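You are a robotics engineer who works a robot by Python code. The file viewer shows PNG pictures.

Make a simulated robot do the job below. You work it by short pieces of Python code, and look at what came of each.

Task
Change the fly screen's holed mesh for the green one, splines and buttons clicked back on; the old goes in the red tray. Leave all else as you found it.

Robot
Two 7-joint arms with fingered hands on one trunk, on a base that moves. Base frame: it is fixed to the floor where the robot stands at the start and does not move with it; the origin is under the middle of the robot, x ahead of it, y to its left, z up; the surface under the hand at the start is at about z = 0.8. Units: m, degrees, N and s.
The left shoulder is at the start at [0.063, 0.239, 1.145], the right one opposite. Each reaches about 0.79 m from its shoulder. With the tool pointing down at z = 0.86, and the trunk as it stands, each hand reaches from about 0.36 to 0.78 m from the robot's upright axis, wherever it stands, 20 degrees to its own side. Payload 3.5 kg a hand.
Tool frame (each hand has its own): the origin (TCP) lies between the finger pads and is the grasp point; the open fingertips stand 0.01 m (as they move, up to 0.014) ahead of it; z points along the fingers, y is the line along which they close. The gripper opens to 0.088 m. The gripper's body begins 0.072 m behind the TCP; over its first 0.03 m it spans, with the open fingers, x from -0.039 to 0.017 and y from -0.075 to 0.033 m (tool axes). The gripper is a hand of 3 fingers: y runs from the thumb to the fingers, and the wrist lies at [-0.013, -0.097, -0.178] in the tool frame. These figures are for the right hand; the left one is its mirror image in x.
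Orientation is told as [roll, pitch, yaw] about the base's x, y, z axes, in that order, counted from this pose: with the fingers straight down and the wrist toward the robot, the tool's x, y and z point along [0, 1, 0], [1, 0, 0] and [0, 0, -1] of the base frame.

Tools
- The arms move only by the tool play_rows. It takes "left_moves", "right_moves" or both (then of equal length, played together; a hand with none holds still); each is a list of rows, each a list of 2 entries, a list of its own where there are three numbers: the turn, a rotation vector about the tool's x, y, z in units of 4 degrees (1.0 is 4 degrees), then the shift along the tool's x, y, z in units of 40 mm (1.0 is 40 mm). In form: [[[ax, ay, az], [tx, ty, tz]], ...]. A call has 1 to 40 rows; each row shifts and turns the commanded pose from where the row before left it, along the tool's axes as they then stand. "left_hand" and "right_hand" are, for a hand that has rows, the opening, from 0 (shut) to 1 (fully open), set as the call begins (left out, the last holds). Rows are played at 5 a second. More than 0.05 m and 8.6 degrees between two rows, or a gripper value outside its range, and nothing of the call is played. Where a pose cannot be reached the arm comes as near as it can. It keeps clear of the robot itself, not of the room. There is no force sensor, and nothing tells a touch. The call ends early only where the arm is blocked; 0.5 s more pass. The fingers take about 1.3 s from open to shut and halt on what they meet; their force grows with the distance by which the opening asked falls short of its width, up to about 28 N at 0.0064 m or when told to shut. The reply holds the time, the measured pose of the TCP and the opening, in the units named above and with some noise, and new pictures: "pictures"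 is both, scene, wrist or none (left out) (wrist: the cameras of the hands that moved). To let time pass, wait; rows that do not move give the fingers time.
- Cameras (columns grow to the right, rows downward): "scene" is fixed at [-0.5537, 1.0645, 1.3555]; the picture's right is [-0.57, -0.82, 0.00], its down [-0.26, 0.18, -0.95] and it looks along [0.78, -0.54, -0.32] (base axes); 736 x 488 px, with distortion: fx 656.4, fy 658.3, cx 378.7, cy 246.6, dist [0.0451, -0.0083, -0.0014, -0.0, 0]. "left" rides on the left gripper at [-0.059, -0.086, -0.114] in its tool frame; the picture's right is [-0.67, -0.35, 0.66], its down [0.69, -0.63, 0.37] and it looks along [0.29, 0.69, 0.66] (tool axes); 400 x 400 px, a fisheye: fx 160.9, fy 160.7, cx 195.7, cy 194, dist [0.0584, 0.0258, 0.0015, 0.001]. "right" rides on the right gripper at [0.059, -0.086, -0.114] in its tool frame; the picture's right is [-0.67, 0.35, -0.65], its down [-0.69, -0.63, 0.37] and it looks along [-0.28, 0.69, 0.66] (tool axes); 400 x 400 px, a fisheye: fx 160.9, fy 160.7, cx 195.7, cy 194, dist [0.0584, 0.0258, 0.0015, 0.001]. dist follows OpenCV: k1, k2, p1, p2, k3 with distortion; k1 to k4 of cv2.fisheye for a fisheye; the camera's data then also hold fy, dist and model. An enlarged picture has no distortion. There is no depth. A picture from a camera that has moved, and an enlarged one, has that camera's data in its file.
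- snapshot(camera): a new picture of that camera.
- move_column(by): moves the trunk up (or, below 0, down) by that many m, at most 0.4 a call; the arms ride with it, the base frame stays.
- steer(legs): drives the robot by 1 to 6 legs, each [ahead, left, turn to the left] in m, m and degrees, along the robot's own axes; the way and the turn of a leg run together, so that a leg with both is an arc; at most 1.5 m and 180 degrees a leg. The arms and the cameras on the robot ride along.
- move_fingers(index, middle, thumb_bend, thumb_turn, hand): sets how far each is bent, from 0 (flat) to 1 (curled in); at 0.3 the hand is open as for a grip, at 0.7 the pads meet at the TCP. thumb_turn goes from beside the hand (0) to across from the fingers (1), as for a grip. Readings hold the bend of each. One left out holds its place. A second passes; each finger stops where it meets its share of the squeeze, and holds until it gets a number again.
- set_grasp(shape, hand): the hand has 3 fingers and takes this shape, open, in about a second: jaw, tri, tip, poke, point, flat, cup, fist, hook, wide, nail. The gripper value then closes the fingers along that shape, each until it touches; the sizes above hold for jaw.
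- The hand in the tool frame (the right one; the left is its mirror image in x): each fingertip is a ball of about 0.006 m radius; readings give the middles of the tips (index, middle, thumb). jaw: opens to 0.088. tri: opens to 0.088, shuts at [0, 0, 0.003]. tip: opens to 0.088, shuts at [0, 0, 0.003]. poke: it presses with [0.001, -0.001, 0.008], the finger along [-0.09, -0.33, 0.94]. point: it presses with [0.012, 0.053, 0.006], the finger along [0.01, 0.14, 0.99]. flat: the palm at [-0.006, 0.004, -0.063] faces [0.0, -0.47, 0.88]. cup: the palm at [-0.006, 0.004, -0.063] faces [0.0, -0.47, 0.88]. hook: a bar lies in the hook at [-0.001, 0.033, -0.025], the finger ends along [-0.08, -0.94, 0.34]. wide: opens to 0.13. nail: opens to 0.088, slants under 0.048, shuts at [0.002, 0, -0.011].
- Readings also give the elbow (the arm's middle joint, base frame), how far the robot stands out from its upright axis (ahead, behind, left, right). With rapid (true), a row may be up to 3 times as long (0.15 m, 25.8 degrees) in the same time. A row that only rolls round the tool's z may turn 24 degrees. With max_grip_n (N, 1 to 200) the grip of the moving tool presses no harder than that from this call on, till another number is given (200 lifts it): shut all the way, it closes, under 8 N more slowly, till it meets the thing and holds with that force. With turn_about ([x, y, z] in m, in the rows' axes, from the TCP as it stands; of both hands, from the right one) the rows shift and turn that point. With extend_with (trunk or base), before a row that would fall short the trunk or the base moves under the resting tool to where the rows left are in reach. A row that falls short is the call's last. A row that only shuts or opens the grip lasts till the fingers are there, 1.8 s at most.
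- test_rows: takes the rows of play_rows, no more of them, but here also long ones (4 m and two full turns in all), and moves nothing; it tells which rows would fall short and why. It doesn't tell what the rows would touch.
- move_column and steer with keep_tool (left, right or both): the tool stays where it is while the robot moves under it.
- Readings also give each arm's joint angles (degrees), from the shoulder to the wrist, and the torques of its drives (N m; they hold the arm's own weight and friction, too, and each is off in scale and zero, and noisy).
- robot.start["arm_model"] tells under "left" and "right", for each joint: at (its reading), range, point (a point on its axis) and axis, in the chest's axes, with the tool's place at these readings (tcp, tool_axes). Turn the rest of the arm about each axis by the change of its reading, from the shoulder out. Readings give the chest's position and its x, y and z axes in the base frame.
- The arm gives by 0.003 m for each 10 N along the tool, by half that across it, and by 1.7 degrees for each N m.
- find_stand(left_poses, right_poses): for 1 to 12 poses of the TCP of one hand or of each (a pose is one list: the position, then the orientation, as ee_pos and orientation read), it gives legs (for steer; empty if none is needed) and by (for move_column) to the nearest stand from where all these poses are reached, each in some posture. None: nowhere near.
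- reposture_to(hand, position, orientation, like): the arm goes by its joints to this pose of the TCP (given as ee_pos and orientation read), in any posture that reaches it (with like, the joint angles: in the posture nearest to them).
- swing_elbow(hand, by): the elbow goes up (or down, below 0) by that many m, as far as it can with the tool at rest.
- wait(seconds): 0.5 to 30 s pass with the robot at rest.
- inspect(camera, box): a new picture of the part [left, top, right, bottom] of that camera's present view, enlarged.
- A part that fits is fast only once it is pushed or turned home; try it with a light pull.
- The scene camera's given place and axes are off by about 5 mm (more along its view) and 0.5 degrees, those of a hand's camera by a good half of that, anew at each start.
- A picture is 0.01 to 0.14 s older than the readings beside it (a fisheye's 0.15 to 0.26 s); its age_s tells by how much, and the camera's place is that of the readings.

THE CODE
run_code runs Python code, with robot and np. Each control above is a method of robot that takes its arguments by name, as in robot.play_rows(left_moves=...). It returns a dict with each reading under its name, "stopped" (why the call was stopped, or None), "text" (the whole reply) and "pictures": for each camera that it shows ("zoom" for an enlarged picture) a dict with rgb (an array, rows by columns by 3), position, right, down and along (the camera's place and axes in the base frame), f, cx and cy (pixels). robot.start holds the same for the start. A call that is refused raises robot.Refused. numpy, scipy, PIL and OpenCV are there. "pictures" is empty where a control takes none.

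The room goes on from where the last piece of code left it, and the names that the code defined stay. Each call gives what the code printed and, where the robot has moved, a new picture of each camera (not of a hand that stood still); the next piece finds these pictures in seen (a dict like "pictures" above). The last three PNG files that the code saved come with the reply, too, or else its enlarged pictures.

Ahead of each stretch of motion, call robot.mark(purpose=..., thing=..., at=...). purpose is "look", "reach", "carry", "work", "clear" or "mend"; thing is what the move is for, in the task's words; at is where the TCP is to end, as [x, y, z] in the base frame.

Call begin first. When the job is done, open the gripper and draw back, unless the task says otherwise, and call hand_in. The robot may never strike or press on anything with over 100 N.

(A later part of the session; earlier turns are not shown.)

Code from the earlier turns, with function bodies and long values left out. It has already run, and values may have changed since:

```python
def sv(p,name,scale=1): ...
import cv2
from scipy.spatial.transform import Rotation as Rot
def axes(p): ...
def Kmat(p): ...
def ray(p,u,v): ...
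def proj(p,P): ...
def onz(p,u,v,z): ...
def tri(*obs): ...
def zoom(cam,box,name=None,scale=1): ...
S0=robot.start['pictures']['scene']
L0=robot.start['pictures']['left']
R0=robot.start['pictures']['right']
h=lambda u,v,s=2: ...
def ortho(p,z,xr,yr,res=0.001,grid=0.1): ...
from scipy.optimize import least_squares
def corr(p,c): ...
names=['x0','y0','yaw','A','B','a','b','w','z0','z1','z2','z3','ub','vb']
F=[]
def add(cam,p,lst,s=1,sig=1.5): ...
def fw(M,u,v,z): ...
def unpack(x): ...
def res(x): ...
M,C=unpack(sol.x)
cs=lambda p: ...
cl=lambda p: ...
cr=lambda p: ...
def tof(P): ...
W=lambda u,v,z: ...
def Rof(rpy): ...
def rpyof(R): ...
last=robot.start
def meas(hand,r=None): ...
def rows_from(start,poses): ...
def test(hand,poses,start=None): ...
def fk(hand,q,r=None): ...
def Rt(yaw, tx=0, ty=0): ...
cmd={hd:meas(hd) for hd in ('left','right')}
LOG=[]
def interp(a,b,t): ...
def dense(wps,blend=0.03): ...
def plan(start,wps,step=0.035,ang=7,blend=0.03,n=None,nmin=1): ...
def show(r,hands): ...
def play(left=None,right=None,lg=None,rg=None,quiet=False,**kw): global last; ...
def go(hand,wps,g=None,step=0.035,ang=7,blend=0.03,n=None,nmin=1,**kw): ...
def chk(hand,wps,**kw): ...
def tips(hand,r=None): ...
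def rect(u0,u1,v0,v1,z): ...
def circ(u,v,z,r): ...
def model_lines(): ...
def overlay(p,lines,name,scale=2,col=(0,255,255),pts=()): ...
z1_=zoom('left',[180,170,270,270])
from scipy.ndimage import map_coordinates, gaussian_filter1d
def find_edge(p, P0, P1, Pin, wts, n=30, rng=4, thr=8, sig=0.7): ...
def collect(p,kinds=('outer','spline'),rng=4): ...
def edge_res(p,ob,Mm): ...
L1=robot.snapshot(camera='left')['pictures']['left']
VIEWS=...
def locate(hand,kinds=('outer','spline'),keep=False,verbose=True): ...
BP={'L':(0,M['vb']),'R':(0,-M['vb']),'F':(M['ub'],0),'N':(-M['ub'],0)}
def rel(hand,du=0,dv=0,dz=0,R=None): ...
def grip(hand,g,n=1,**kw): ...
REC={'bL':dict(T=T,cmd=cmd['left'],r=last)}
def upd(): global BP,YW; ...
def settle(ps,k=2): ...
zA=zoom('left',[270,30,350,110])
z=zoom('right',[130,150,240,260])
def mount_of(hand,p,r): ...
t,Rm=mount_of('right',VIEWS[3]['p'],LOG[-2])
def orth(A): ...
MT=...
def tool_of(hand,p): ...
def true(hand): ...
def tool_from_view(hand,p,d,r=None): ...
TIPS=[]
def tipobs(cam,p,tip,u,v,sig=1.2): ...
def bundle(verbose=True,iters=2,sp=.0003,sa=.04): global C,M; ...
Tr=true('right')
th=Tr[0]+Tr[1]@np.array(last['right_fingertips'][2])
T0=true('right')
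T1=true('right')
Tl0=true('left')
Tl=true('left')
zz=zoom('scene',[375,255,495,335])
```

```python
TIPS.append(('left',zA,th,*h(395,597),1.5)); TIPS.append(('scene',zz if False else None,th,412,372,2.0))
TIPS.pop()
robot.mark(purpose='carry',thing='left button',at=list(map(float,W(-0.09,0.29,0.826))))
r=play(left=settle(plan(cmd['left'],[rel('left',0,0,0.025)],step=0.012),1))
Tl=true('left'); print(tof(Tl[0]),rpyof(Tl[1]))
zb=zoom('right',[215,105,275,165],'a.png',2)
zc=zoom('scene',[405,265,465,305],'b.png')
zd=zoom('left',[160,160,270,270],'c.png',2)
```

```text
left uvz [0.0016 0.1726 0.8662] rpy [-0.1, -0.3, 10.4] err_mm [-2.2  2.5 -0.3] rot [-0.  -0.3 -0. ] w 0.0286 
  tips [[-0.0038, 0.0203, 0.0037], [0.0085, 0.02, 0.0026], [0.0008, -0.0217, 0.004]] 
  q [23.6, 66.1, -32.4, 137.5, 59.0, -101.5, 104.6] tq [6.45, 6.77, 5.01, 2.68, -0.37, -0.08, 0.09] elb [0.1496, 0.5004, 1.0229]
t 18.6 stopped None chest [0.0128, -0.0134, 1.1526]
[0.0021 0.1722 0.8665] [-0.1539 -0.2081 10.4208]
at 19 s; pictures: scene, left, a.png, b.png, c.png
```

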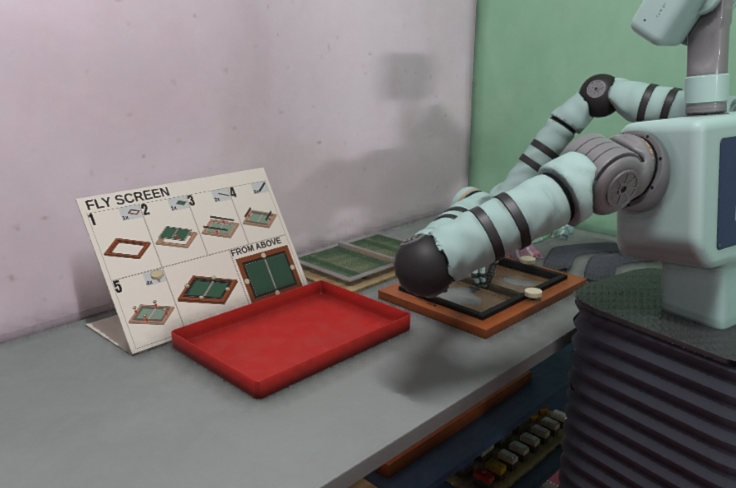

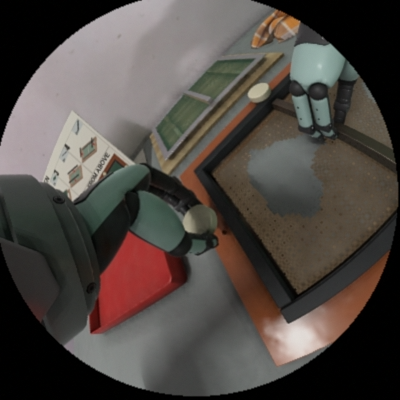

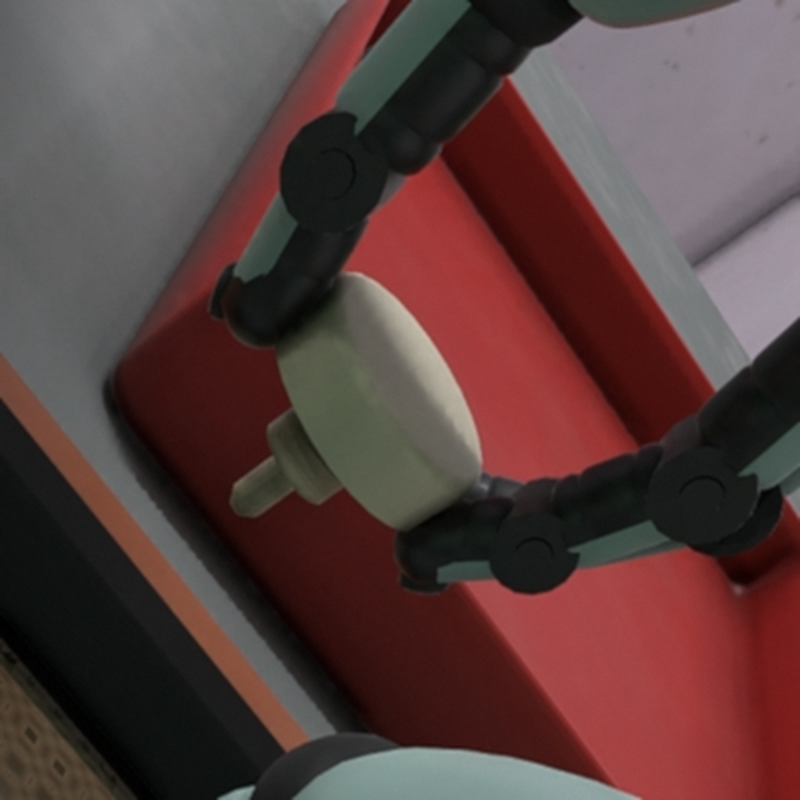

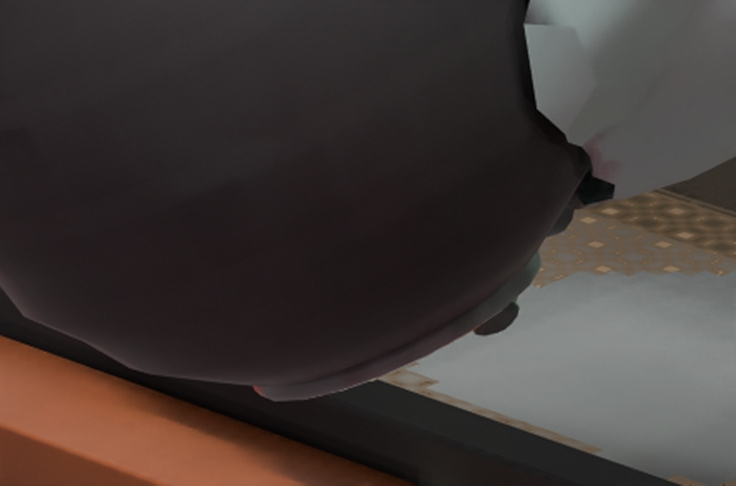

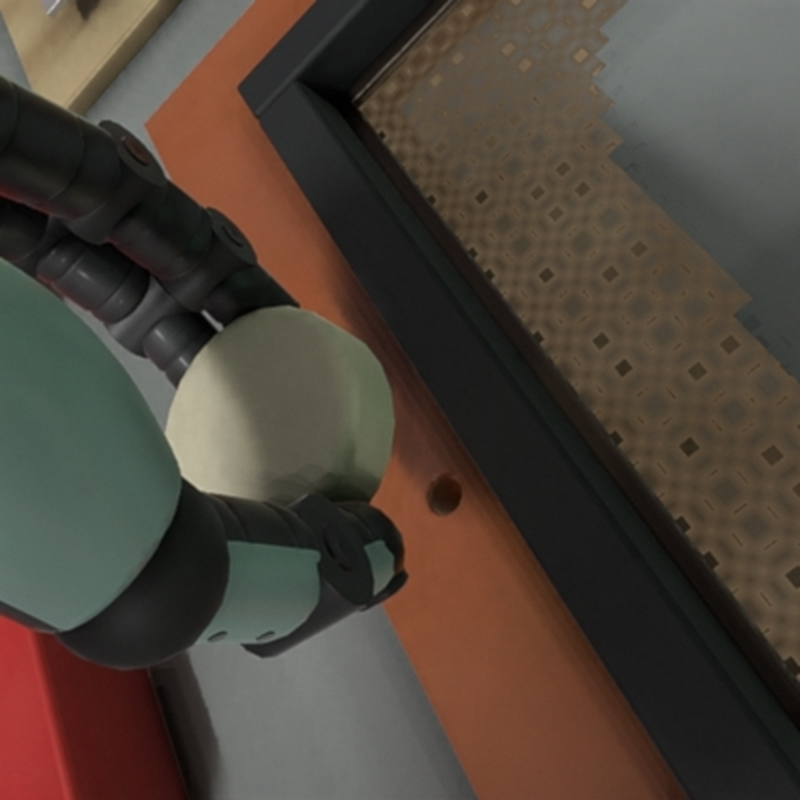

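```python
bundle()
BD=dict(R=0.0178,H=0.010,rn=0.006,Ln=0.009,rp=0.0027,Lp=0.0095)
def cyl_sdf(r,z,R,z0,z1,c):
    a=r-(R-c); b=np.abs(z-(z0+z1)/2)-((z1-z0)/2-c)
    return np.hypot(np.maximum(a,0),np.maximum(b,0))+np.minimum(np.maximum(a,b),0)-c
def btn_sdf(P,top,ax,D):
    # ax points from the cap's top to the pin
    q=P-top; z=q@ax; r=np.linalg.norm(q-z[:,None]*ax,axis=1)
    return np.minimum(np.minimum(cyl_sdf(r,z,D['R'],0,D['H'],.001),cyl_sdf(r,z,D['rn'],D['H']-.002,D['H']+D['Ln'],.0005)),cyl_sdf(r,z,D['rp'],D['H'],D['H']+D['Ln']+D['Lp'],.0012))
def fit_btn(obs,top0,ax0,free=(),prior=(.01,.3),verbose=True):
    rays=[ray(p,*h(u,v,s)) for p,s,pts in obs for u,v in pts]
    e1=np.cross(ax0,[.6,.8,0.01]); e1/=np.linalg.norm(e1); e2=np.cross(ax0,e1)
    def un(x):
        ax=ax0+x[3]*e1+x[4]*e2; D=dict(BD); D.update({k:BD[k]+x[5+i] for i,k in enumerate(free)}); return top0+x[:3],ax/np.linalg.norm(ax),D
    def res(x):
        top,ax,D=un(x); r=[]
        for o,d in rays:
            t=(top-o)@d+np.linspace(-.035,.035,500); r.append(btn_sdf(o+t[:,None]*d,top,ax,D).min()/.0003)
        return np.r_[r,x[:3]/prior[0],x[3:5]/prior[1],x[5:]/.002]
    s=least_squares(res,np.zeros(5+len(free)),x_scale=[.001]*3+[.05]*2+[.001]*len(free),loss='soft_l1',diff_step=None)
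    top,ax,D=un(s.x)
    if verbose: print('res',np.round(s.fun[:len(rays)]*.3,1),'\nsd',np.sqrt(np.diag(np.linalg.inv(s.jac.T@s.jac))))
    return top,ax,D
def btn_lines(top,ax,D=None):
    D=D or BD; e1=np.cross(ax,[.6,.8,0.01]); e1/=np.linalg.norm(e1); e2=np.cross(ax,e1); t=np.linspace(0,2*np.pi,25)[:,None]
    return [top+ax*z+r*(np.cos(t)*e1+np.sin(t)*e2) for r,z in [(D['R'],0),(D['R'],D['H']),(D['rn'],D['H']+D['Ln']),(D['rp'],D['H']+D['Ln']+D['Lp'])]]
ob=[(cr(zb),2,[(355,272),(385,288),(420,323),(455,378),(477,435),(481,465),(465,493),(430,516),(398,530),(370,515),(345,487),(320,450),(297,410),(283,375),(277,347),(280,416),(267,430),(272,455),(300,495),(318,504),(335,495),(255,469),(235,484),(230,497),(237,514),(250,517),(275,503)]),
    (cl(zd),2,[(285,305),(240,317),(205,343),(180,385),(167,425),(172,460),(320,317),(360,342),(385,375),(394,415),(388,465),(372,498)])]
top,ax,D=fit_btn(ob,Tl[0]+[0,0,.007],np.array([0,0,-1.]),free=('R','H','rn','Ln','rp','Lp'))
print(D,'in tool',Tl[1].T@(top-Tl[0]),Tl[1].T@ax,tof(top))
overlay(cr(zb),btn_lines(top,ax,D),'a.png'); overlay(cl(zd),btn_lines(top,ax,D)+[circ(*BP['L'],M['z1'],.003)],'b.png')
```

```text
{'x0': (0.4324, 0.0003), 'y0': (0.0817, 0.0003), 'yaw': (0.1786, 0.0015), 'A': (0.1447, 0.0003), 'B': (0.1939, 0.0003), 'a': (0.1134, 0.0002), 'b': (0.1625, 0.0003), 'w': (0.0146, 0.0002), 'z0': (0.8045, 0.0006), 'z1': (0.8235, 0.0005), 'z2': (0.8321, 0.0005), 'z3': (0.8426, 0.0005), 'ub': (0.1234, 0.0004), 'vb': (0.1725, 0.0005)} 10.235684054246597
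scene [0.5381 0.2818 0.0726] [-0.0003 -0.0011 -0.0088]
left [-0.0603  0.3221  0.1772] [ 0.0007  0.0002 -0.0058]
right [-0.4758 -0.0973  0.2052] [ 0.0022  0.001  -0.0064]
left [0.01 0.04 0.  ] [ 0.2 -0.1 -0.3] 95 0.1
right [-0.   -0.01 -0.  ] [-0.1 -0.  -0.1] 130 0.1
left [ 0.05 -0.01 -0.04] [ 0.3 -1.   0.3] 114 0.1
right [ 0.   -0.01 -0.  ] [ 0.  -0.4 -0.5] 103 0.09
left [-0.06 -0.01  0.02] [-0.4  0.8  0.1] 72 0.2
right [-0.    0.01  0.01] [-0.   0.3  0.5] 101 0.19
tips [[-1.7, -0.2], [-0.3, -0.1], [0.9, 0.1], [-0.4, 0.4], [3.1, 3.2]]
res [ 0.5  0.2  0.2  0.1  0.1  0.3  0.6  0.6  0.6  0.  -0.5 -4.7 -0.8 -0.6 -0.2  0.   0.1 -0.  -0.   0.2  0.3 -0.  -0.  -0.1  0.1 -0.2  0.2 -1.  -1.1
 -0.7 -0.6 -0.1 -0.6 -0.9 -0.7 -0.1  0.5  1.1  1.4] 
sd [0.0003 0.0004 0.0006 0.0238 0.0371 0.0003 0.001  0.0002 0.0006 0.0002 0.0005]
{'R': np.float64(0.01679838509045914), 'H': np.float64(0.010696810299106964), 'rn': np.float64(0.006846606606316048), 'Ln': np.float64(0.00899407523085417), 'rp': np.float64(0.002840445736661413), 'Lp': np.float64(0.010633215167312452)} in tool [-0.0026 -0.0022 -0.0099] [0.0638 0.0074 0.9979] [-0.0001  0.1696  0.8764]
at 19 s; pictures: a.png, b.png
```

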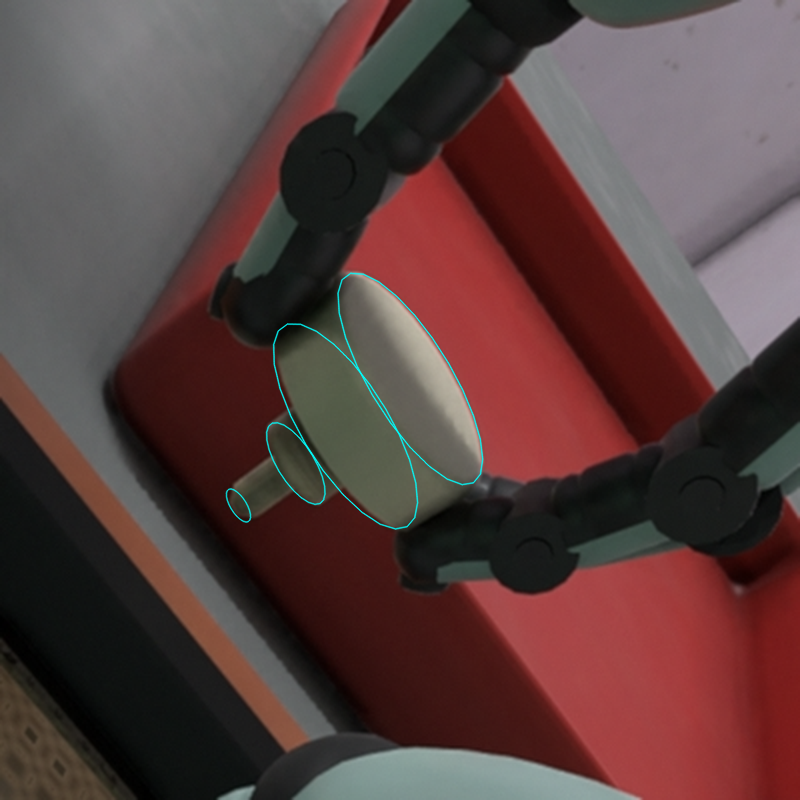

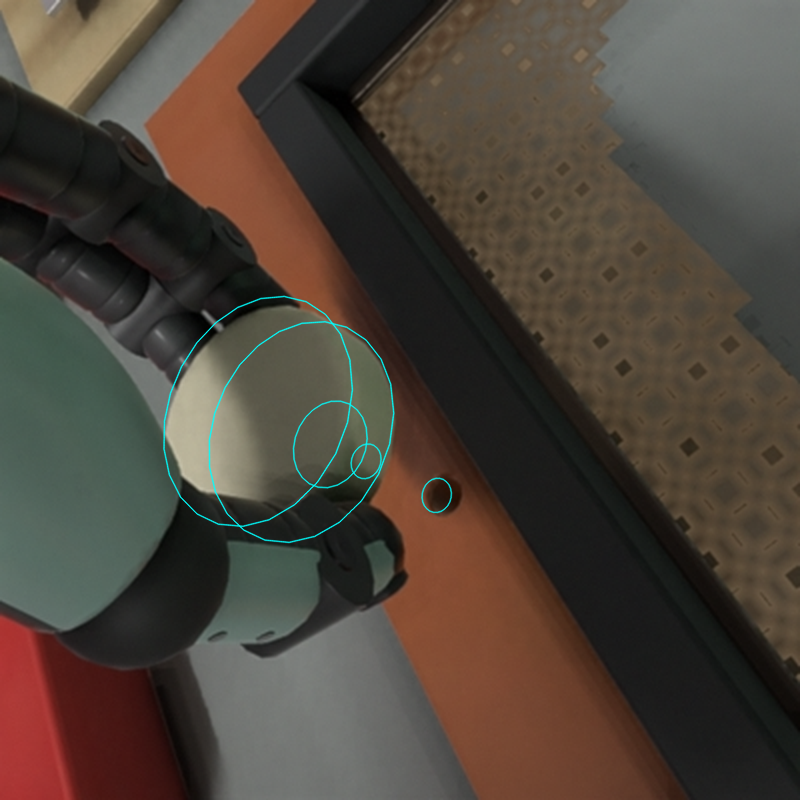

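```python
bundle(sp=.0007,sa=.07)
BD=dict(R=0.017,H=0.010,rn=0.007,Ln=0.009,rp=0.003,Lp=0.010)
TL,dl=locate('left'); TR,dr=locate('right')
ob[0][2].remove((345,487))
ob2=[(corr(zb,C['right']+dr),2,ob[0][2]),(corr(zd,C['left']+dl),2,ob[1][2])]
top,ax,D=fit_btn(ob2,Tl[0]+[0,0,.007],np.array([0,0,-1.]),free=('R','H','Ln','Lp'))
print(D,'in tool',TL[1].T@(top-TL[0]),TL[1].T@ax,tof(top))
top,ax,D=fit_btn(ob2,Tl[0]+[0,0,.007],np.array([0,0,-1.]))
inh=(TL[1].T@(top-TL[0]),TL[1].T@ax); print(inh)
print('hole',tof(onz(corr(zd,C['left']+dl),*h(444,494),M['z1'])))
for v in (0.27,0.34,0.41):
  for yaw in (0,-30,-60):
    R=Rt(yaw,0,-53); print(v,yaw,R[:,2],chk('left',[(W(-.09,v,.87),R),(W(-.09,v,.818),R)])[:150])
```

```text
{'x0': (0.4326, 0.0005), 'y0': (0.0818, 0.0004), 'yaw': (0.178, 0.0019), 'A': (0.1446, 0.0004), 'B': (0.1937, 0.0005), 'a': (0.1132, 0.0003), 'b': (0.1623, 0.0004), 'w': (0.0144, 0.0002), 'z0': (0.8044, 0.0008), 'z1': (0.8234, 0.0006), 'z2': (0.832, 0.0006), 'z3': (0.8424, 0.0007), 'ub': (0.1233, 0.0005), 'vb': (0.1723, 0.0005)} 10.199061157072876
scene [0.5361 0.3155 0.0845] [-0.0011 -0.0011 -0.0069]
left [-0.038   0.1686  0.2248] [ 0.0011  0.0004 -0.0062]
right [-0.5196 -0.0762  0.2208] [ 0.0021  0.0009 -0.0059]
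left [0.03 0.05 0.01] [ 0.3 -0.4 -0.3] 95 0.11
right [ 0.   -0.01  0.  ] [-0.5 -0.2 -0.2] 130 0.09
left [ 0.03 -0.01 -0.04] [ 0.5 -1.5  1. ] 114 0.1
right [-0.03 -0.02  0.  ] [ 0.1 -0.5 -0.7] 103 0.1
left [-0.06 -0.01 -0.02] [-0.1  1.3 -0.7] 76 0.1
right [0.01 0.02 0.01] [0.2 0.3 0.6] 101 0.11
tips [[-1.6, -0.4], [-0.1, -0.3], [0.7, 0.1], [-0.5, 0.4], [2.6, 2.8]]
locate left n 94 med 0.09 uvz [0.0024 0.1737 0.8663] rpy [-0.11 -0.21 10.5 ] true-meas [0.9 1.3 0.1] true-cmd [-1.3  3.8 -0.2]
locate right n 111 med 0.12 uvz [0.0013 0.0001 0.823 ] rpy [  0.27  -0.22 100.08] true-meas [-0.6 -0.7 -0.5] true-cmd [-2.6  1.7  3.8]
res [ 0.5  0.2  0.2  0.1  0.1  0.3  0.5  0.5  0.5 -0.1 -4.7 -0.9 -0.7 -0.3 -0.1  0.1  0.   0.   0.1  0.1 -0.1 -0.1 -0.   0.2 -0.3 -0.  -1.4 -1.4 -1.
 -0.9 -0.3 -0.7 -1.3 -1.  -0.1  0.6  1.4  1.7] 
sd [0.0003 0.0005 0.0006 0.0247 0.0351 0.0004 0.001  0.0006 0.0005]
{'R': np.float64(0.0168914023996392), 'H': np.float64(0.010630651622433566), 'rn': 0.007, 'Ln': np.float64(0.00883506956407183), 'rp': 0.003, 'Lp': np.float64(0.01062710607795375)} in tool [-0.0028 -0.0019 -0.01  ] [0.0666 0.0092 0.9977] [0.0005 0.1709 0.8764]
res [ 0.7  0.5  0.5  0.4  0.4  0.6  0.5  0.5  0.5 -0.  -4.7 -0.9 -0.7 -0.3 -0.1  0.1  0.   0.   0.2  0.2 -0.1  0.   0.6  0.8  0.2 -0.  -1.3 -1.2 -0.9
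 -0.8 -0.2 -0.6 -1.4 -1.  -0.1  0.6  1.3  1.6] 
sd [0.0003 0.0004 0.0002 0.0136 0.0189]
(array([-0.0027, -0.002 , -0.0095]), array([0.077 , 0.0143, 0.9969]))
hole [-0.0007  0.1728  0.8234]
0.27 0 [ 0.1414 -0.786  -0.6018] every row is in reach
0.27 -30 [-0.2705 -0.7514 -0.6018] every row is in reach
0.27 -60 [-0.61   -0.5155 -0.6018] every row is in reach
0.34 0 [ 0.1414 -0.786  -0.6018] every row is in reach
0.34 -30 [-0.2705 -0.7514 -0.6018] every row is in reach
0.34 -60 [-0.61   -0.5155 -0.6018] every row is in reach
0.41 0 [ 0.1414 -0.786  -0.6018] every row is in reach
0.41 -30 [-0.2705 -0.7514 -0.6018] every row is in reach
0.41 -60 [-0.61   -0.5155 -0.6018] left hand would fall short: row 12 (row 12: joint 5 at its end (1 is at the shoulder); short by 0.019 m and 6.0 degrees; another posture of the arm re
at 19 s; pictures: scene
```

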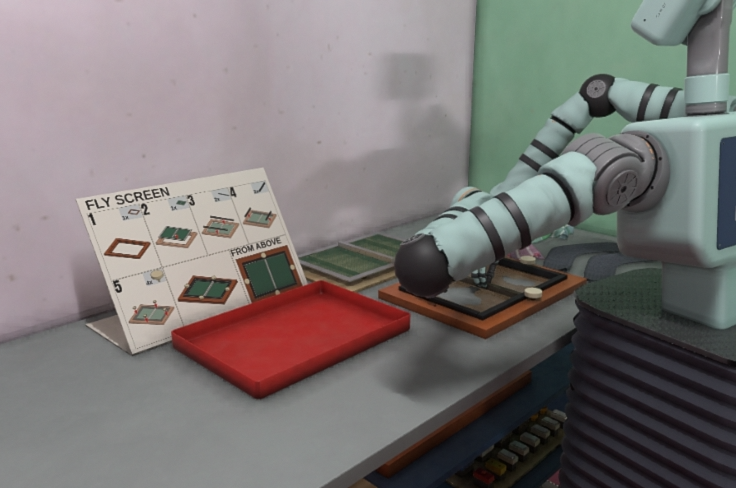

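```python
overlay(corr(zb,C['right']+dr),btn_lines(top,ax)+model_lines(),'a.png'); overlay(corr(zd,C['left']+dl),btn_lines(top,ax)+model_lines()+[circ(*BP['L'],M['z1'],.003)],'b.png')
zb2=zoom('right',[215,105,275,165]); zd2=zoom('left',[160,160,270,270])
print(np.abs(zb2['rgb'].astype(float)-zb['rgb']).mean(),zb['age_s'],zb2['age_s'],zd['age_s'],zd2['age_s'])
p=robot.snapshot(camera='right')['pictures']['right']; overlay(corr(p,C['right']+dr),btn_lines(top,ax)+model_lines(),'c.png',3)
```

```text
5.530972916666666 0.205 0.205 0.247 0.247
at 19 s; pictures: a.png, b.png, c.png
```

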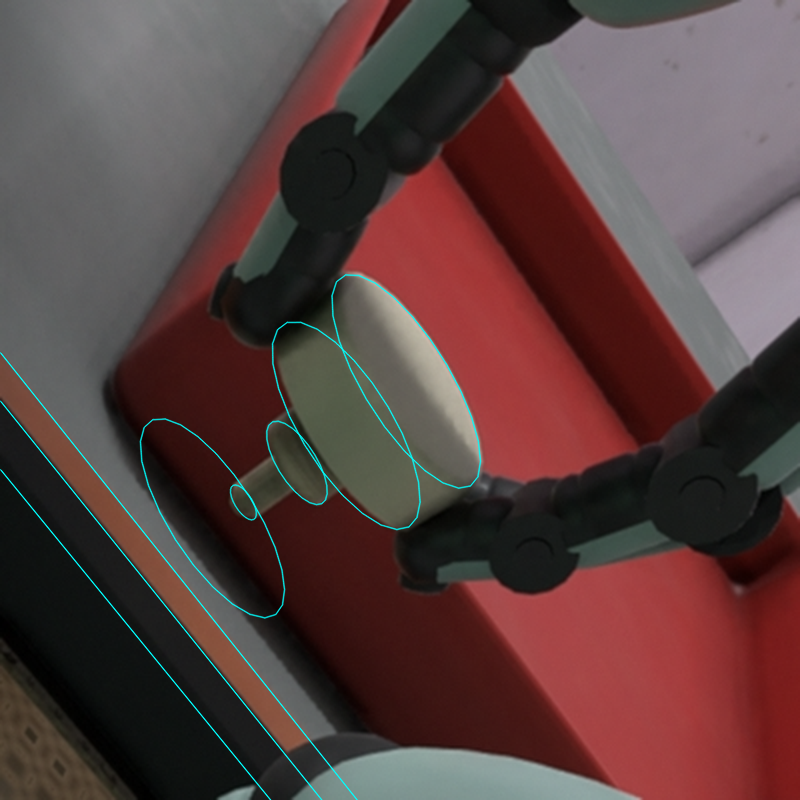

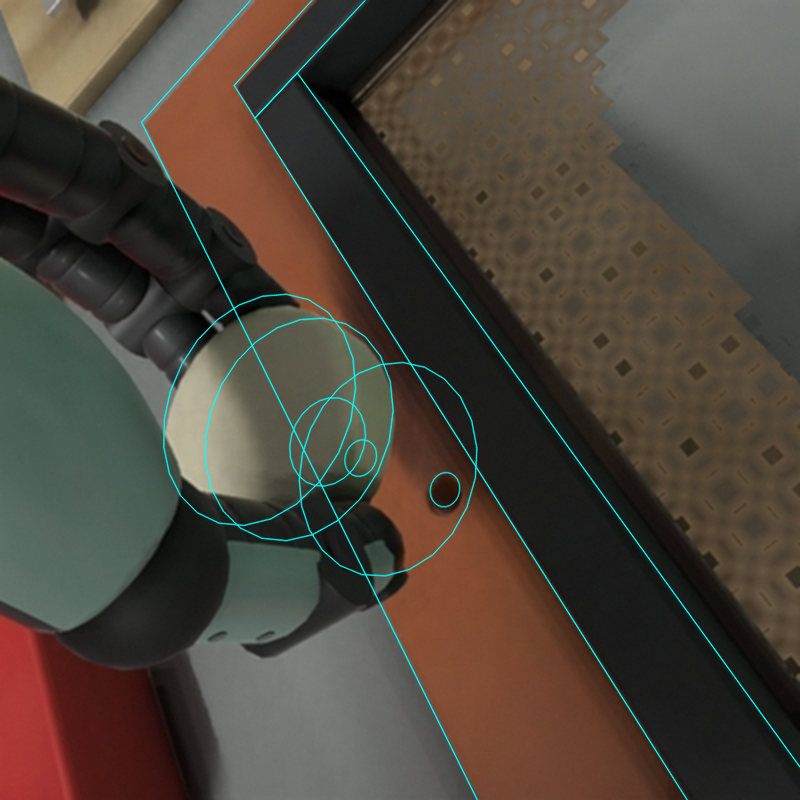

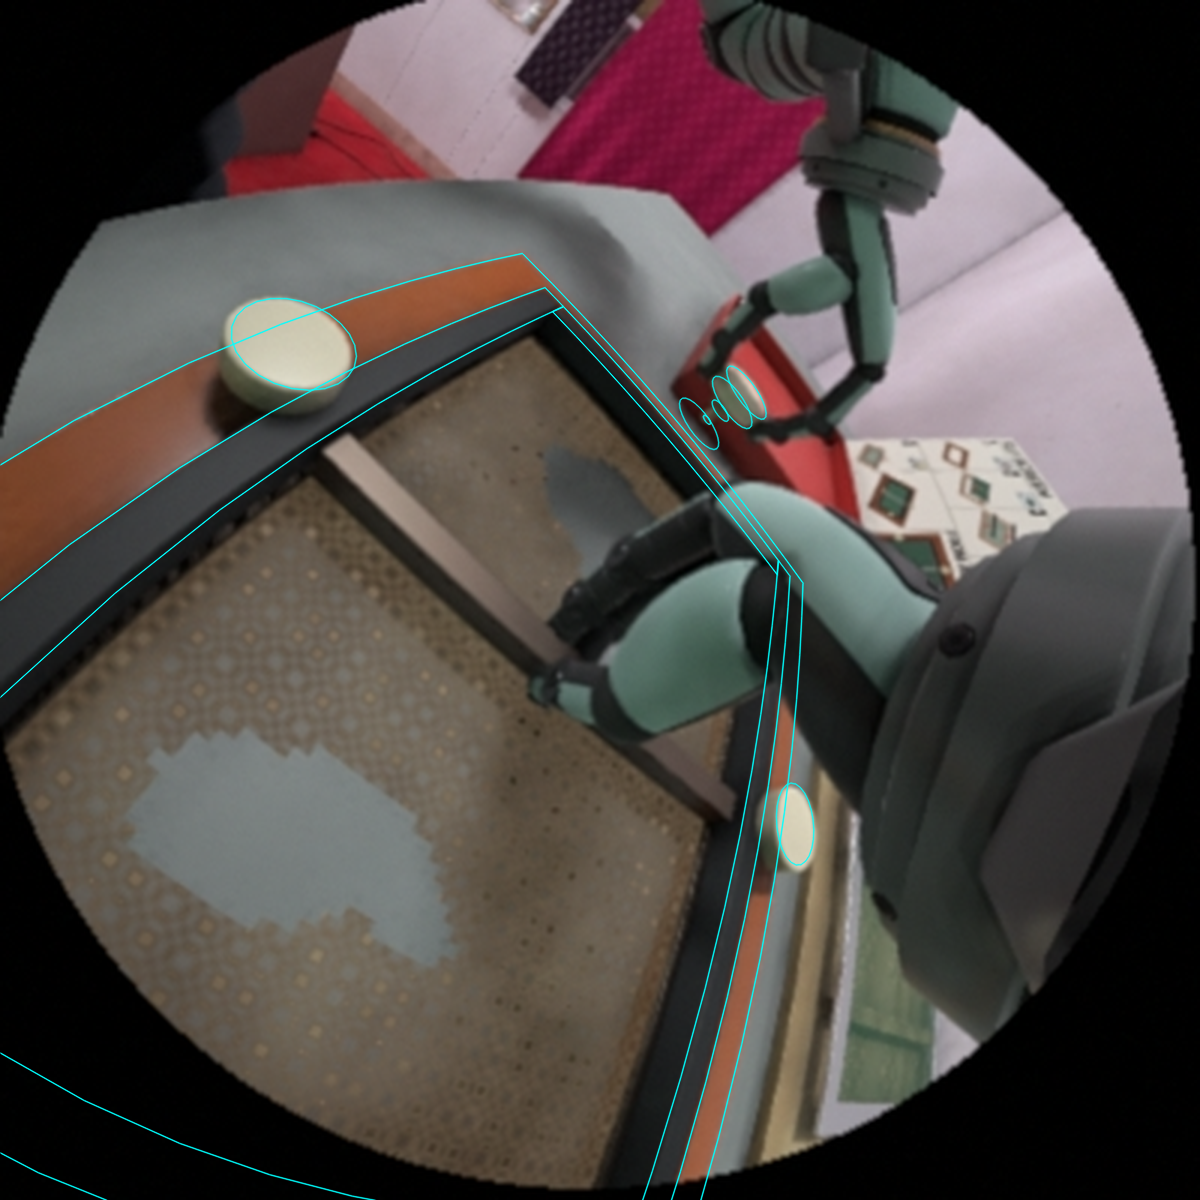

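```python
def warp_to(zp,p):
    H,Wd=zp['rgb'].shape[:2]; U,V=np.meshgrid(np.arange(Wd),np.arange(H))
    d=np.stack([(U-zp['cx'])/zp['f'],(V-zp['cy'])/zp['f'],np.ones_like(U,float)],-1).reshape(-1,3)@axes(zp)
    uv=proj(p,np.array(zp['position'])+d).astype(np.float32).reshape(H,Wd,2)
    return np.stack([map_coordinates(p['rgb'][...,k].astype(float),[uv[...,1],uv[...,0]],order=3) for k in range(3)],-1)
for cam,boxes in dict(left=[[160,160,270,270],[170,170,220,220],[220,100,300,180],[230,250,310,330],[100,230,180,310]],right=[[215,105,275,165],[170,170,220,220],[70,90,150,170],[200,230,280,310]],scene=[[375,255,495,335],[170,175,290,255]]).items():
    p=robot.snapshot(camera=cam)['pictures'][cam]
    for b in boxes:
        zp=zoom(cam,b); a=warp_to(zp,p).mean(2).astype(np.float32); m=zp['f']/p['f']; g=cv2.GaussianBlur(zp['rgb'].mean(2).astype(np.float32),(0,0),max(m*.7,1))
        w=np.eye(2,3,dtype=np.float32); cc,w=cv2.findTransformECC(a,g,w,cv2.MOTION_TRANSLATION)
        print(cam,b,'mag',round(m,2),'shift zoom px',w[:,2],'per mag',w[:,2]/m,round(cc,3))
```

```text
left [160, 160, 270, 270] mag 3.26 shift zoom px [1.6182 1.4077] per mag [0.4964 0.4318] 0.993
left [170, 170, 220, 220] mag 7.88 shift zoom px [4.9604 3.9266] per mag [0.6298 0.4986] 0.987
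left [220, 100, 300, 180] mag 3.78 shift zoom px [1.9944 1.3434] per mag [0.528  0.3556] 0.993
left [230, 250, 310, 330] mag 2.88 shift zoom px [1.4344 2.1153] per mag [0.4988 0.7356] 0.997
left [100, 230, 180, 310] mag 3.52 shift zoom px [1.575 2.648] per mag [0.4479 0.753 ] 0.992
right [215, 105, 275, 165] mag 5.34 shift zoom px [2.5902 3.3633] per mag [0.4853 0.6301] 0.989
right [170, 170, 220, 220] mag 7.88 shift zoom px [3.5736 3.6854] per mag [0.4538 0.4679] 0.989
right [70, 90, 150, 170] mag 3.22 shift zoom px [1.2816 1.5799] per mag [0.398  0.4906] 0.993
right [200, 230, 280, 310] mag 3.63 shift zoom px [1.2949 1.76  ] per mag [0.3568 0.4849] 0.992
scene [375, 255, 495, 335] mag 6.1 shift zoom px [2.3015 2.2392] per mag [0.3775 0.3672] 0.985
scene [170, 175, 290, 255] mag 6.1 shift zoom px [2.1329 1.4782] per mag [0.3494 0.2422] 0.981
at 19 s; pictures: 163_zoom.png, 165_zoom.png, 166_zoom.png
```

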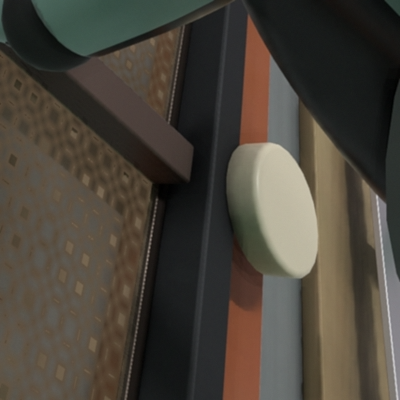

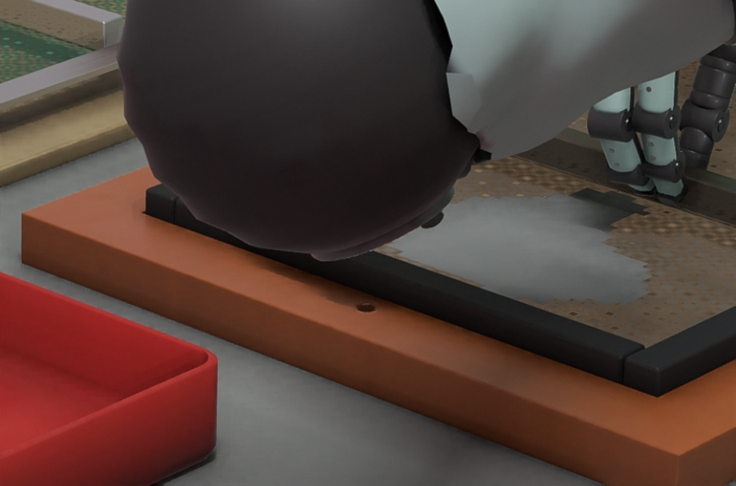

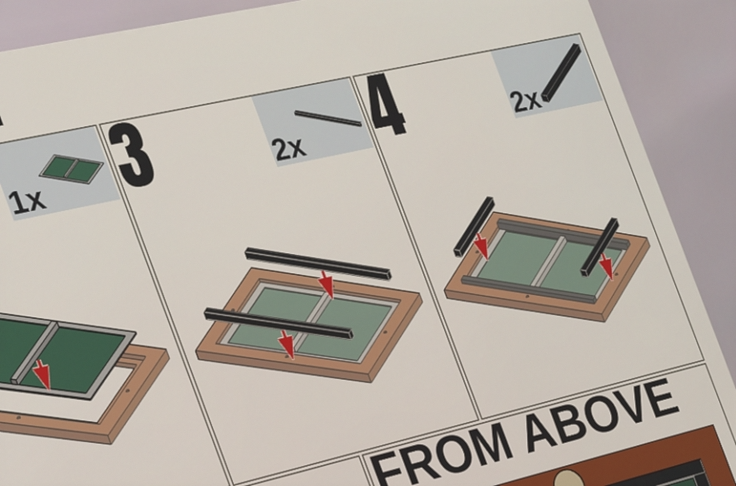

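```python
def corr(p,c):
    q=dict(p); A=axes(p); R=Rot.from_rotvec(c[:3]).as_matrix()
    A2=(A.T@R).T
    q['right'],q['down'],q['along']=A2; q['position']=np.array(p['position'])+A.T@c[3:6]; q['cx']=p['cx']-.5; q['cy']=p['cy']-.5
    return q
locate('left',keep=True); VIEWS[-1]['pts']=[('left',zd,'0,vb,z1',*h(444,494),1.0)]
bundle(sp=.0006,sa=.06,iters=3)
TL,dl=locate('left'); TR,dr=locate('right')
ob[0][2][:]=[q for q in ob[0][2] if q not in [(320,450)]]
ob2=[(corr(zb,C['right']+dr),2,ob[0][2]),(corr(zd,C['left']+dl),2,ob[1][2])]
top,ax,D=fit_btn(ob2,Tl[0]+[0,0,.007],np.array([0,0,-1.]),free=('R','H','Ln','Lp'))
print(D,'in tool',TL[1].T@(top-TL[0]),TL[1].T@ax,tof(top))
top,ax,D=fit_btn(ob2,Tl[0]+[0,0,.007],np.array([0,0,-1.]))
inh=(TL[1].T@(top-TL[0]),TL[1].T@ax); print(inh)
overlay(corr(zb,C['right']+dr),btn_lines(top,ax)+model_lines(),'a.png'); overlay(corr(zd,C['left']+dl),btn_lines(top,ax)+model_lines()+[circ(*BP['L'],M['z1'],.003)],'b.png')
```

```text
locate left n 94 med 0.09 uvz [0.0029 0.1736 0.8671] rpy [-0.1  -0.32 10.51] true-meas [1.5 1.3 0.9] true-cmd [-0.8  3.9  0.6]
{'x0': (0.4327, 0.0004), 'y0': (0.0813, 0.0004), 'yaw': (0.1785, 0.0018), 'A': (0.1444, 0.0003), 'B': (0.194, 0.0004), 'a': (0.1131, 0.0003), 'b': (0.1626, 0.0004), 'w': (0.0145, 0.0002), 'z0': (0.8042, 0.0007), 'z1': (0.8231, 0.0006), 'z2': (0.8317, 0.0006), 'z3': (0.8422, 0.0006), 'ub': (0.1233, 0.0005), 'vb': (0.1727, 0.0005)} 10.22960612039751
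scene [0.551  0.3498 0.0468] [-0.0019 -0.0006 -0.0065]
left [0.0352 0.1133 0.1281] [ 0.001   0.0004 -0.0061]
right [-0.3837 -0.1987  0.2073] [ 0.0022  0.0011 -0.0054]
left [ 0.03  0.05 -0.01] [ 0.2 -0.5 -0.6] 95 0.1
right [-0.01 -0.    0.01] [-0.4 -0.1  0.2] 128 0.1
left [ 0.04 -0.   -0.04] [ 0.6 -1.6  0.9] 114 0.09
right [-0.01 -0.04 -0.  ] [-0.3 -0.7 -0.8] 104 0.1
left [-0.05 -0.01 -0.  ] [-0.   1.  -0.8] 76 0.09
right [0.03 0.   0.  ] [-0.2  0.1  0.5] 102 0.1
left [-0.01 -0.04  0.01] [-1.   0.3  0.9] 94 0.09
tips [[-1.3, -0.1], [0.2, -0.1], [1.3, 0.2], [0.1, 0.6], [3.3, 2.9]]
locate left n 94 med 0.08 uvz [0.0027 0.174  0.8665] rpy [-0.07 -0.23 10.47] true-meas [1.1 1.  0.3] true-cmd [-1.1  3.6  0. ]
locate right n 109 med 0.12 uvz [0.0008 0.0006 0.8229] rpy [  0.28  -0.21 100.12] true-meas [-1.1 -0.9 -0.6] true-cmd [-3.1  1.5  3.6]
res [ 0.3  0.1  0.1  0.1  0.   0.1  0.2  0.2  0.3 -0.1 -0.8 -0.6 -0.2 -0.1  0.1 -0.  -0.1  0.   0.1 -0.1 -0.1 -0.   0.2 -0.3 -0.  -0.2 -0.3  0.  -0.2
 -0.  -0.8 -0.4 -0.3 -0.   0.2  0.5  0.5] 
sd [0.0002 0.0003 0.0004 0.0173 0.0247 0.0002 0.0007 0.0005 0.0004]
{'R': np.float64(0.017150766070821236), 'H': np.float64(0.010536593837768301), 'rn': 0.007, 'Ln': np.float64(0.009105608541959005), 'rp': 0.003, 'Lp': np.float64(0.010521686739405504)} in tool [-0.0018 -0.0027 -0.0092] [0.0653 0.0017 0.9978] [-0.0001  0.1722  0.8757]
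res [ 0.7  0.3  0.2  0.1  0.2  0.4  0.2  0.3  0.4 -0.1 -0.8 -0.5  0.  -0.   0.4  0.1  0.1  0.2  0.1 -0.1  0.1  0.8  1.1  0.4 -0.  -0.1 -0.   0.3  0.
  0.3 -0.5 -0.5 -0.3 -0.1  0.2  0.6  0.7] 
sd [0.0002 0.0002 0.0002 0.0124 0.0125]
(array([-0.0021, -0.0027, -0.0089]), array([0.0871, 0.003 , 0.9962]))
at 19 s; pictures: a.png, b.png
```

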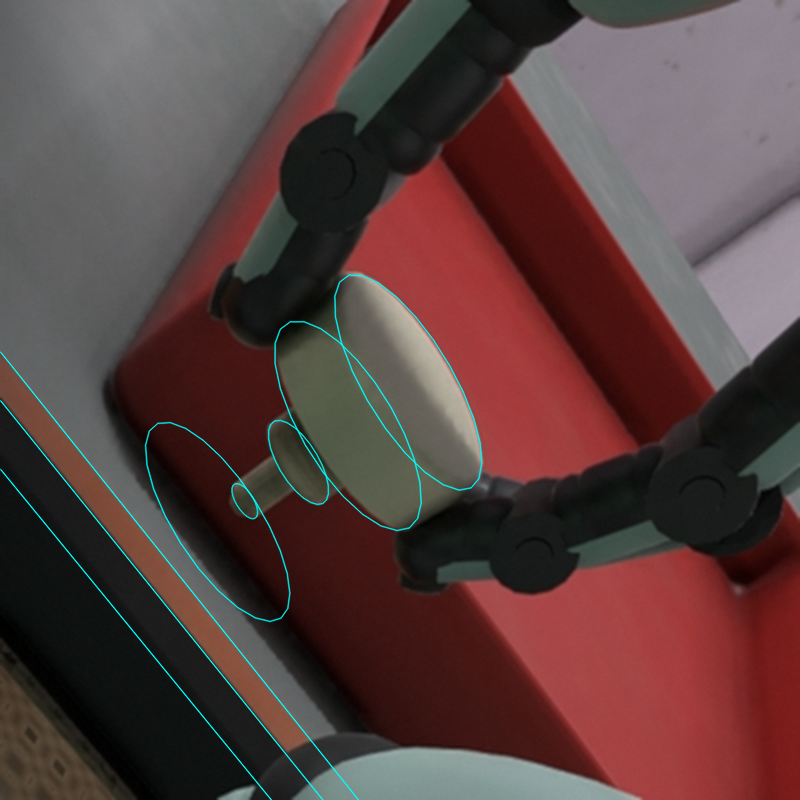

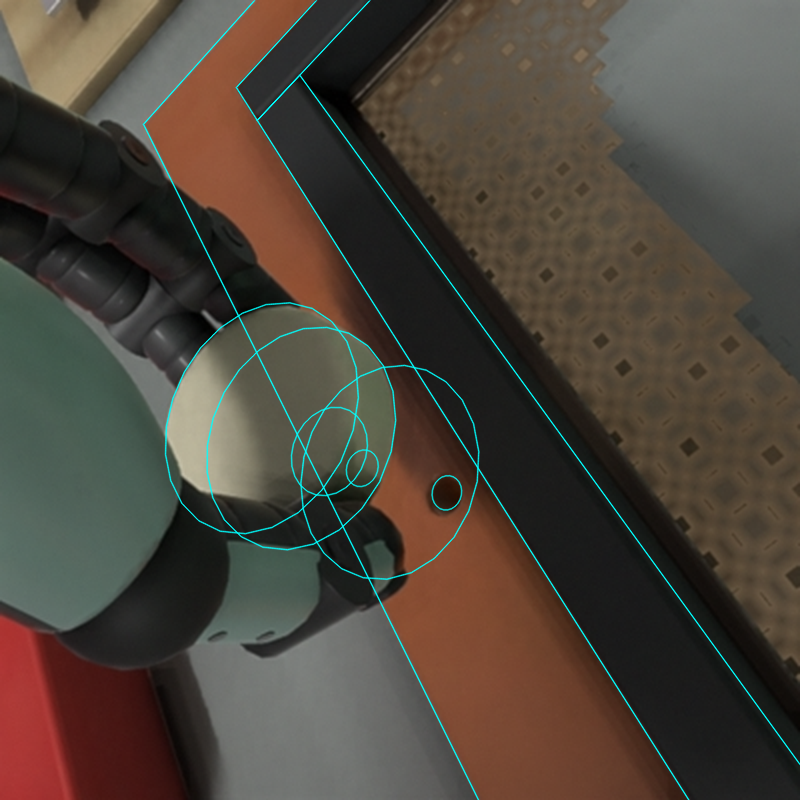

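```python
BD=dict(R=0.0171,H=0.0104,rn=0.007,Ln=0.009,rp=0.003,Lp=0.0104)
inh=(np.array([-0.0018,-0.0027,-0.0092]),np.array([0.06,0.002,0.998]))
REST=53.5
def btn_low(top,ax):
    s=np.sqrt(1-ax[2]**2)
    return top[2]+ax[2]*BD['H']-BD['R']*s+0.0003, top[2]+ax[2]*(BD['H']+BD['Ln']+BD['Lp'])-BD['rp']*s+0.0005
def park_pose(hand,u,v,yaw,inh,dz=0):
    sgn=1 if hand=='left' else -1
    R=Rt(yaw,0,sgn*REST-np.degrees(np.arctan2(inh[1][0],inh[1][2])))
    p=W(u,v,0.82); lo=btn_low(p+R@inh[0],R@inh[1]); p[2]+=M['z0']-min(lo)+dz
    return p,R
for v in (0.30,0.37,0.44):
  for yaw in (-60,-75,-90):
    p,R=park_pose('left',-.075,v,yaw,inh); print(v,yaw,tof(p),btn_low(p+R@inh[0],R@inh[1]),chk('left',[(p+[0,0,.06],R),(p,R)])[:150])
for u,v in ((-.185,-.22),(-.19,-.28),(-.19,-.34)):
  for yaw in (60,90,120):
    R=Rt(yaw,0,-53); print(u,v,yaw,chk('right',[(W(0,-.17,.87),Rt(0)),(W(u,v,.87),R),(W(u,v,.82),R)])[:250])
```

```text
0.3 -60 [-0.075   0.3     0.8193] (np.float64(0.8041975580244218), np.float64(0.8041958914878682)) left hand would fall short: row 4, 5, 6, 7, 8, 9, 10, 11, 12 (row 4: joint 4 at its end (1 is at the shoulder); short by 0.004 m and 2.0 degrees; anot
0.3 -75 [-0.075   0.3     0.8193] (np.float64(0.8041975580244218), np.float64(0.8041958914878682)) left hand would fall short: row 5, 6, 7, 8, 9, 10, 11, 12, 13, 14 (row 5: joint 4 at its end (1 is at the shoulder); short by 0.007 m and 3.0 degrees;
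0.3 -90 [-0.075   0.3     0.8193] (np.float64(0.8041975580244218), np.float64(0.8041958914878682)) left hand would fall short: row 5, 6, 7, 8, 10 (row 5: joint 4 at its end (1 is at the shoulder); short by 0.004 m and 2.0 degrees; another posture of
0.37 -60 [-0.075   0.37    0.8193] (np.float64(0.8041975580244218), np.float64(0.8041958914878682)) left hand would fall short: row 4, 5, 6, 7, 8, 9, 10, 11, 12 (row 4: joint 4 at its end (1 is at the shoulder); short by 0.005 m and 2.0 degrees; anot
0.37 -75 [-0.075   0.37    0.8193] (np.float64(0.8041975580244218), np.float64(0.8041958914878682)) left hand would fall short: row 5, 6, 7 (row 5: joint 4 at its end (1 is at the shoulder); short by 0.007 m and 3.0 degrees; another posture of the ar
0.37 -90 [-0.075   0.37    0.8193] (np.float64(0.8041975580244218), np.float64(0.8041958914878682)) every row is in reach
0.44 -60 [-0.075   0.44    0.8193] (np.float64(0.8041975580244218), np.float64(0.8041958914878682)) every row is in reach
0.44 -75 [-0.075   0.44    0.8193] (np.float64(0.8041975580244218), np.float64(0.8041958914878682)) every row is in reach
0.44 -90 [-0.075   0.44    0.8193] (np.float64(0.8041975580244218), np.float64(0.8041958914878682)) every row is in reach
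-0.185 -0.22 60 right hand would fall short: row 14, 15, 16, 17, 18, 19, 20, 21, 22, 23, 24, 25, 26 (row 14: joint 5 at its end (1 is at the shoulder); short by 0.012 m and 3.0 degrees; the last pose is in reach with the trunk moved by 0.05 m; with extend_with the r
-0.185 -0.22 90 right hand would fall short: row 13, 14, 15, 16, 17, 18, 19, 20, 21, 22, 23, 24, 25, 26, 27, 28 (row 13: joint 5 at its end (1 is at the shoulder); short by 0.009 m and 2.0 degrees; another posture of the arm reaches the last pose; with extend_with t
-0.185 -0.22 120 right hand would fall short: row 13, 14, 15, 16, 17, 18, 19, 20, 21, 22, 23, 24, 25, 26, 27, 28, 29, 30, 31, 32 (row 13: joint 5 at its end (1 is at the shoulder); short by 0.006 m and 1.0 degrees; another posture of the arm reaches the last pose; wi
-0.19 -0.28 60 right hand would fall short: row 14, 15, 16, 17, 18, 19, 20, 21, 22, 23, 24, 25, 26 (row 14: joint 5 at its end (1 is at the shoulder); short by 0.014 m and 3.0 degrees; another posture of the arm reaches the last pose; with extend_with the robot loo
-0.19 -0.28 90 right hand would fall short: row 14, 15, 16, 17, 18, 19, 20, 21, 22, 23, 24, 25, 26, 27, 28, 29 (row 14: joint 5 at its end (1 is at the shoulder); short by 0.02 m and 4.0 degrees; another posture of the arm reaches the last pose; with extend_with th
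-0.19 -0.28 120 right hand would fall short: row 13, 14, 15, 16, 17, 18, 19, 20, 21, 22, 23, 24, 25, 26, 27, 28, 29, 30, 31, 32 (row 13: joint 5 at its end (1 is at the shoulder); short by 0.005 m and 1.0 degrees; another posture of the arm reaches the last pose; wi
-0.19 -0.34 60 right hand would fall short: row 14, 15, 16, 17, 18, 19, 20, 21, 22, 23, 24, 25, 26 (row 14: joint 5 at its end (1 is at the shoulder); short by 0.015 m and 3.0 degrees; another posture of the arm reaches the last pose; with extend_with the robot loo
-0.19 -0.34 90 right hand would fall short: row 14, 15, 16, 17, 18, 19, 20, 21, 22, 23, 24, 25, 26, 27, 28, 29 (row 14: joint 5 at its end (1 is at the shoulder); short by 0.021 m and 4.0 degrees; another posture of the arm reaches the last pose; with extend_with t
-0.19 -0.34 120 right hand would fall short: row 13, 14, 15, 16, 17, 18, 19, 20, 21, 22, 23, 24, 25, 26, 27, 28, 29, 30, 31, 32 (row 13: joint 5 at its end (1 is at the shoulder); short by 0.003 m and 1.0 degrees; another posture of the arm reaches the last pose; wi
at 19 s; pictures: scene
```

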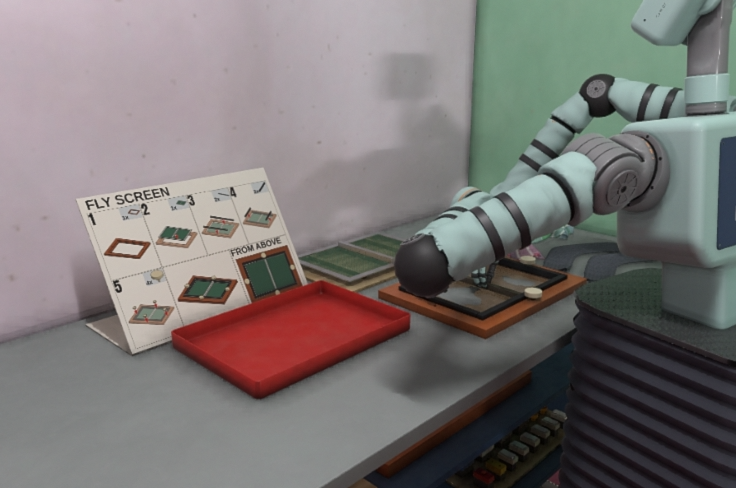

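```python
for v in (0.32,0.39,0.46):
  for yaw in (-90,-105,-120):
    p,R=park_pose('left',-.075,v,yaw,inh)
    wp=[(W(-.02,0.172+(v-.172)*.55,.885),Rt(yaw*.7,0,20)),(p+[0,0,.045],R),(p,R)]
    print(v,yaw,chk('left',wp)[:150])
for u,v in ((-.19,-.2),(-.19,-.28)):
  for yaw in (0,20,45):
    R=Rt(yaw,0,53); print(u,v,yaw,R[:,2],chk('right',[(W(0,-.17,.87),Rt(0)),(W(u,v,.87),R),(W(u,v,.82),R)])[:250])
```

```text
0.32 -90 every row is in reach
0.32 -105 every row is in reach
0.32 -120 every row is in reach
0.39 -90 every row is in reach
0.39 -105 every row is in reach
0.39 -120 every row is in reach
0.46 -90 every row is in reach
0.46 -105 every row is in reach
0.46 -120 every row is in reach
-0.19 -0.2 0 [-0.1418  0.7859 -0.6018] right hand would fall short: row 15, 16, 17, 18, 19, 20, 21, 22, 23 (row 15: joint 5 at its end (1 is at the shoulder); short by 0.018 m and 5.0 degrees; another posture of the arm reaches the last pose; with extend_with the robot looks for a place f
-0.19 -0.2 20 [-0.4021  0.69   -0.6018] every row is in reach
-0.19 -0.2 45 [-0.656   0.4555 -0.6018] every row is in reach
-0.19 -0.28 0 [-0.1418  0.7859 -0.6018] right hand would fall short: row 15, 16, 17 (row 15: joint 5 at its end (1 is at the shoulder); short by 0.02 m and 5.0 degrees; another posture of the arm reaches the last pose; with extend_with the robot looks for a place from which the rows are in
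-0.19 -0.28 20 [-0.4021  0.69   -0.6018] every row is in reach
-0.19 -0.28 45 [-0.656   0.4555 -0.6018] every row is in reach
at 19 s; pictures: scene
```

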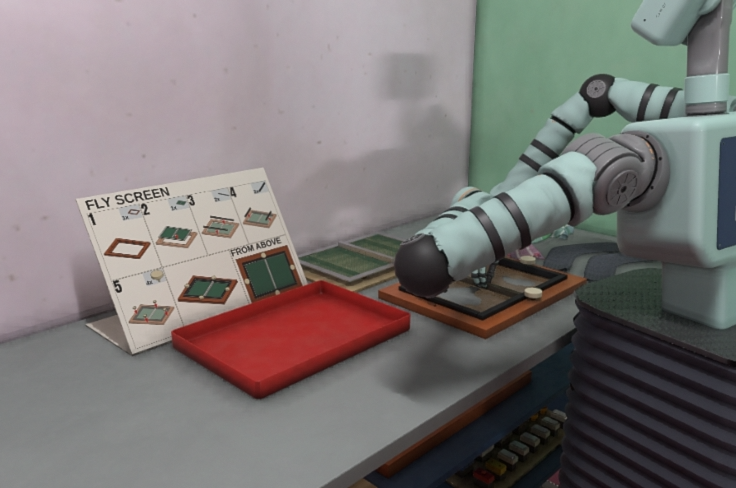

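```python
PY=-100
p,R=park_pose('left',-.075,.31,PY,inh)
robot.mark(purpose='carry',thing='left button',at=list(map(float,p)))
wp=[(W(-.02,0.25,.885),Rt(PY*.7,0,20)),(p+[0,0,.045],R),(p+[0,0,.012],R)]
print(chk('left',wp,ang=8))
r=play(left=settle(plan(cmd['left'],wp,ang=8),2))
TL,dl=locate('left'); T=true('left'); print(tof(T[0]),btn_low(T[0]+T[1]@inh[0],T[1]@inh[1]),btn_low(TL[0]+TL[1]@inh[0],TL[1]@inh[1]))
bl=btn_lines(TL[0]+TL[1]@inh[0],TL[1]@inh[1])
zd=zoom('left',[160,160,270,270]); overlay(corr(zd,C['left']+dl),bl,'a.png')
uv=proj(S0,p)[0]; zc=zoom('scene',[uv[0]-45,uv[1]-40,uv[0]+45,uv[1]+20]); overlay(cs(zc),bl,'b.png',1)
```

```text
every row is in reach
left uvz [-0.0746  0.3135  0.8319] rpy [50.1, 0.0, -89.9] err_mm [-0.2  3.5  0.6] rot [ 0.  -0.  -0.1] w 0.0278 
  tips [[-0.0038, 0.0203, 0.0037], [0.0085, 0.02, 0.0026], [0.0001, -0.021, 0.0019]] 
  q [27.7, 109.2, -88.1, 122.8, -113.8, -41.8, 129.8] tq [2.73, 10.93, 2.76, 0.8, 0.03, -0.37, 0.05] elb [0.0802, 0.5352, 1.2144]
t 23.3 stopped None chest [0.0132, -0.0131, 1.1494]
locate left n 37 med 0.19 uvz [-0.0746  0.3111  0.8328] rpy [ 50.16  -0.11 -89.89] true-meas [ 0.5 -2.3  0.9] true-cmd [0.2 1.2 1.5]
[-0.0746  0.3112  0.8319] (np.float64(0.816754204656094), np.float64(0.8167655909420256)) (np.float64(0.8177065183165901), np.float64(0.8177508450202655))
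at 23 s; pictures: scene, left, a.png, b.png
```

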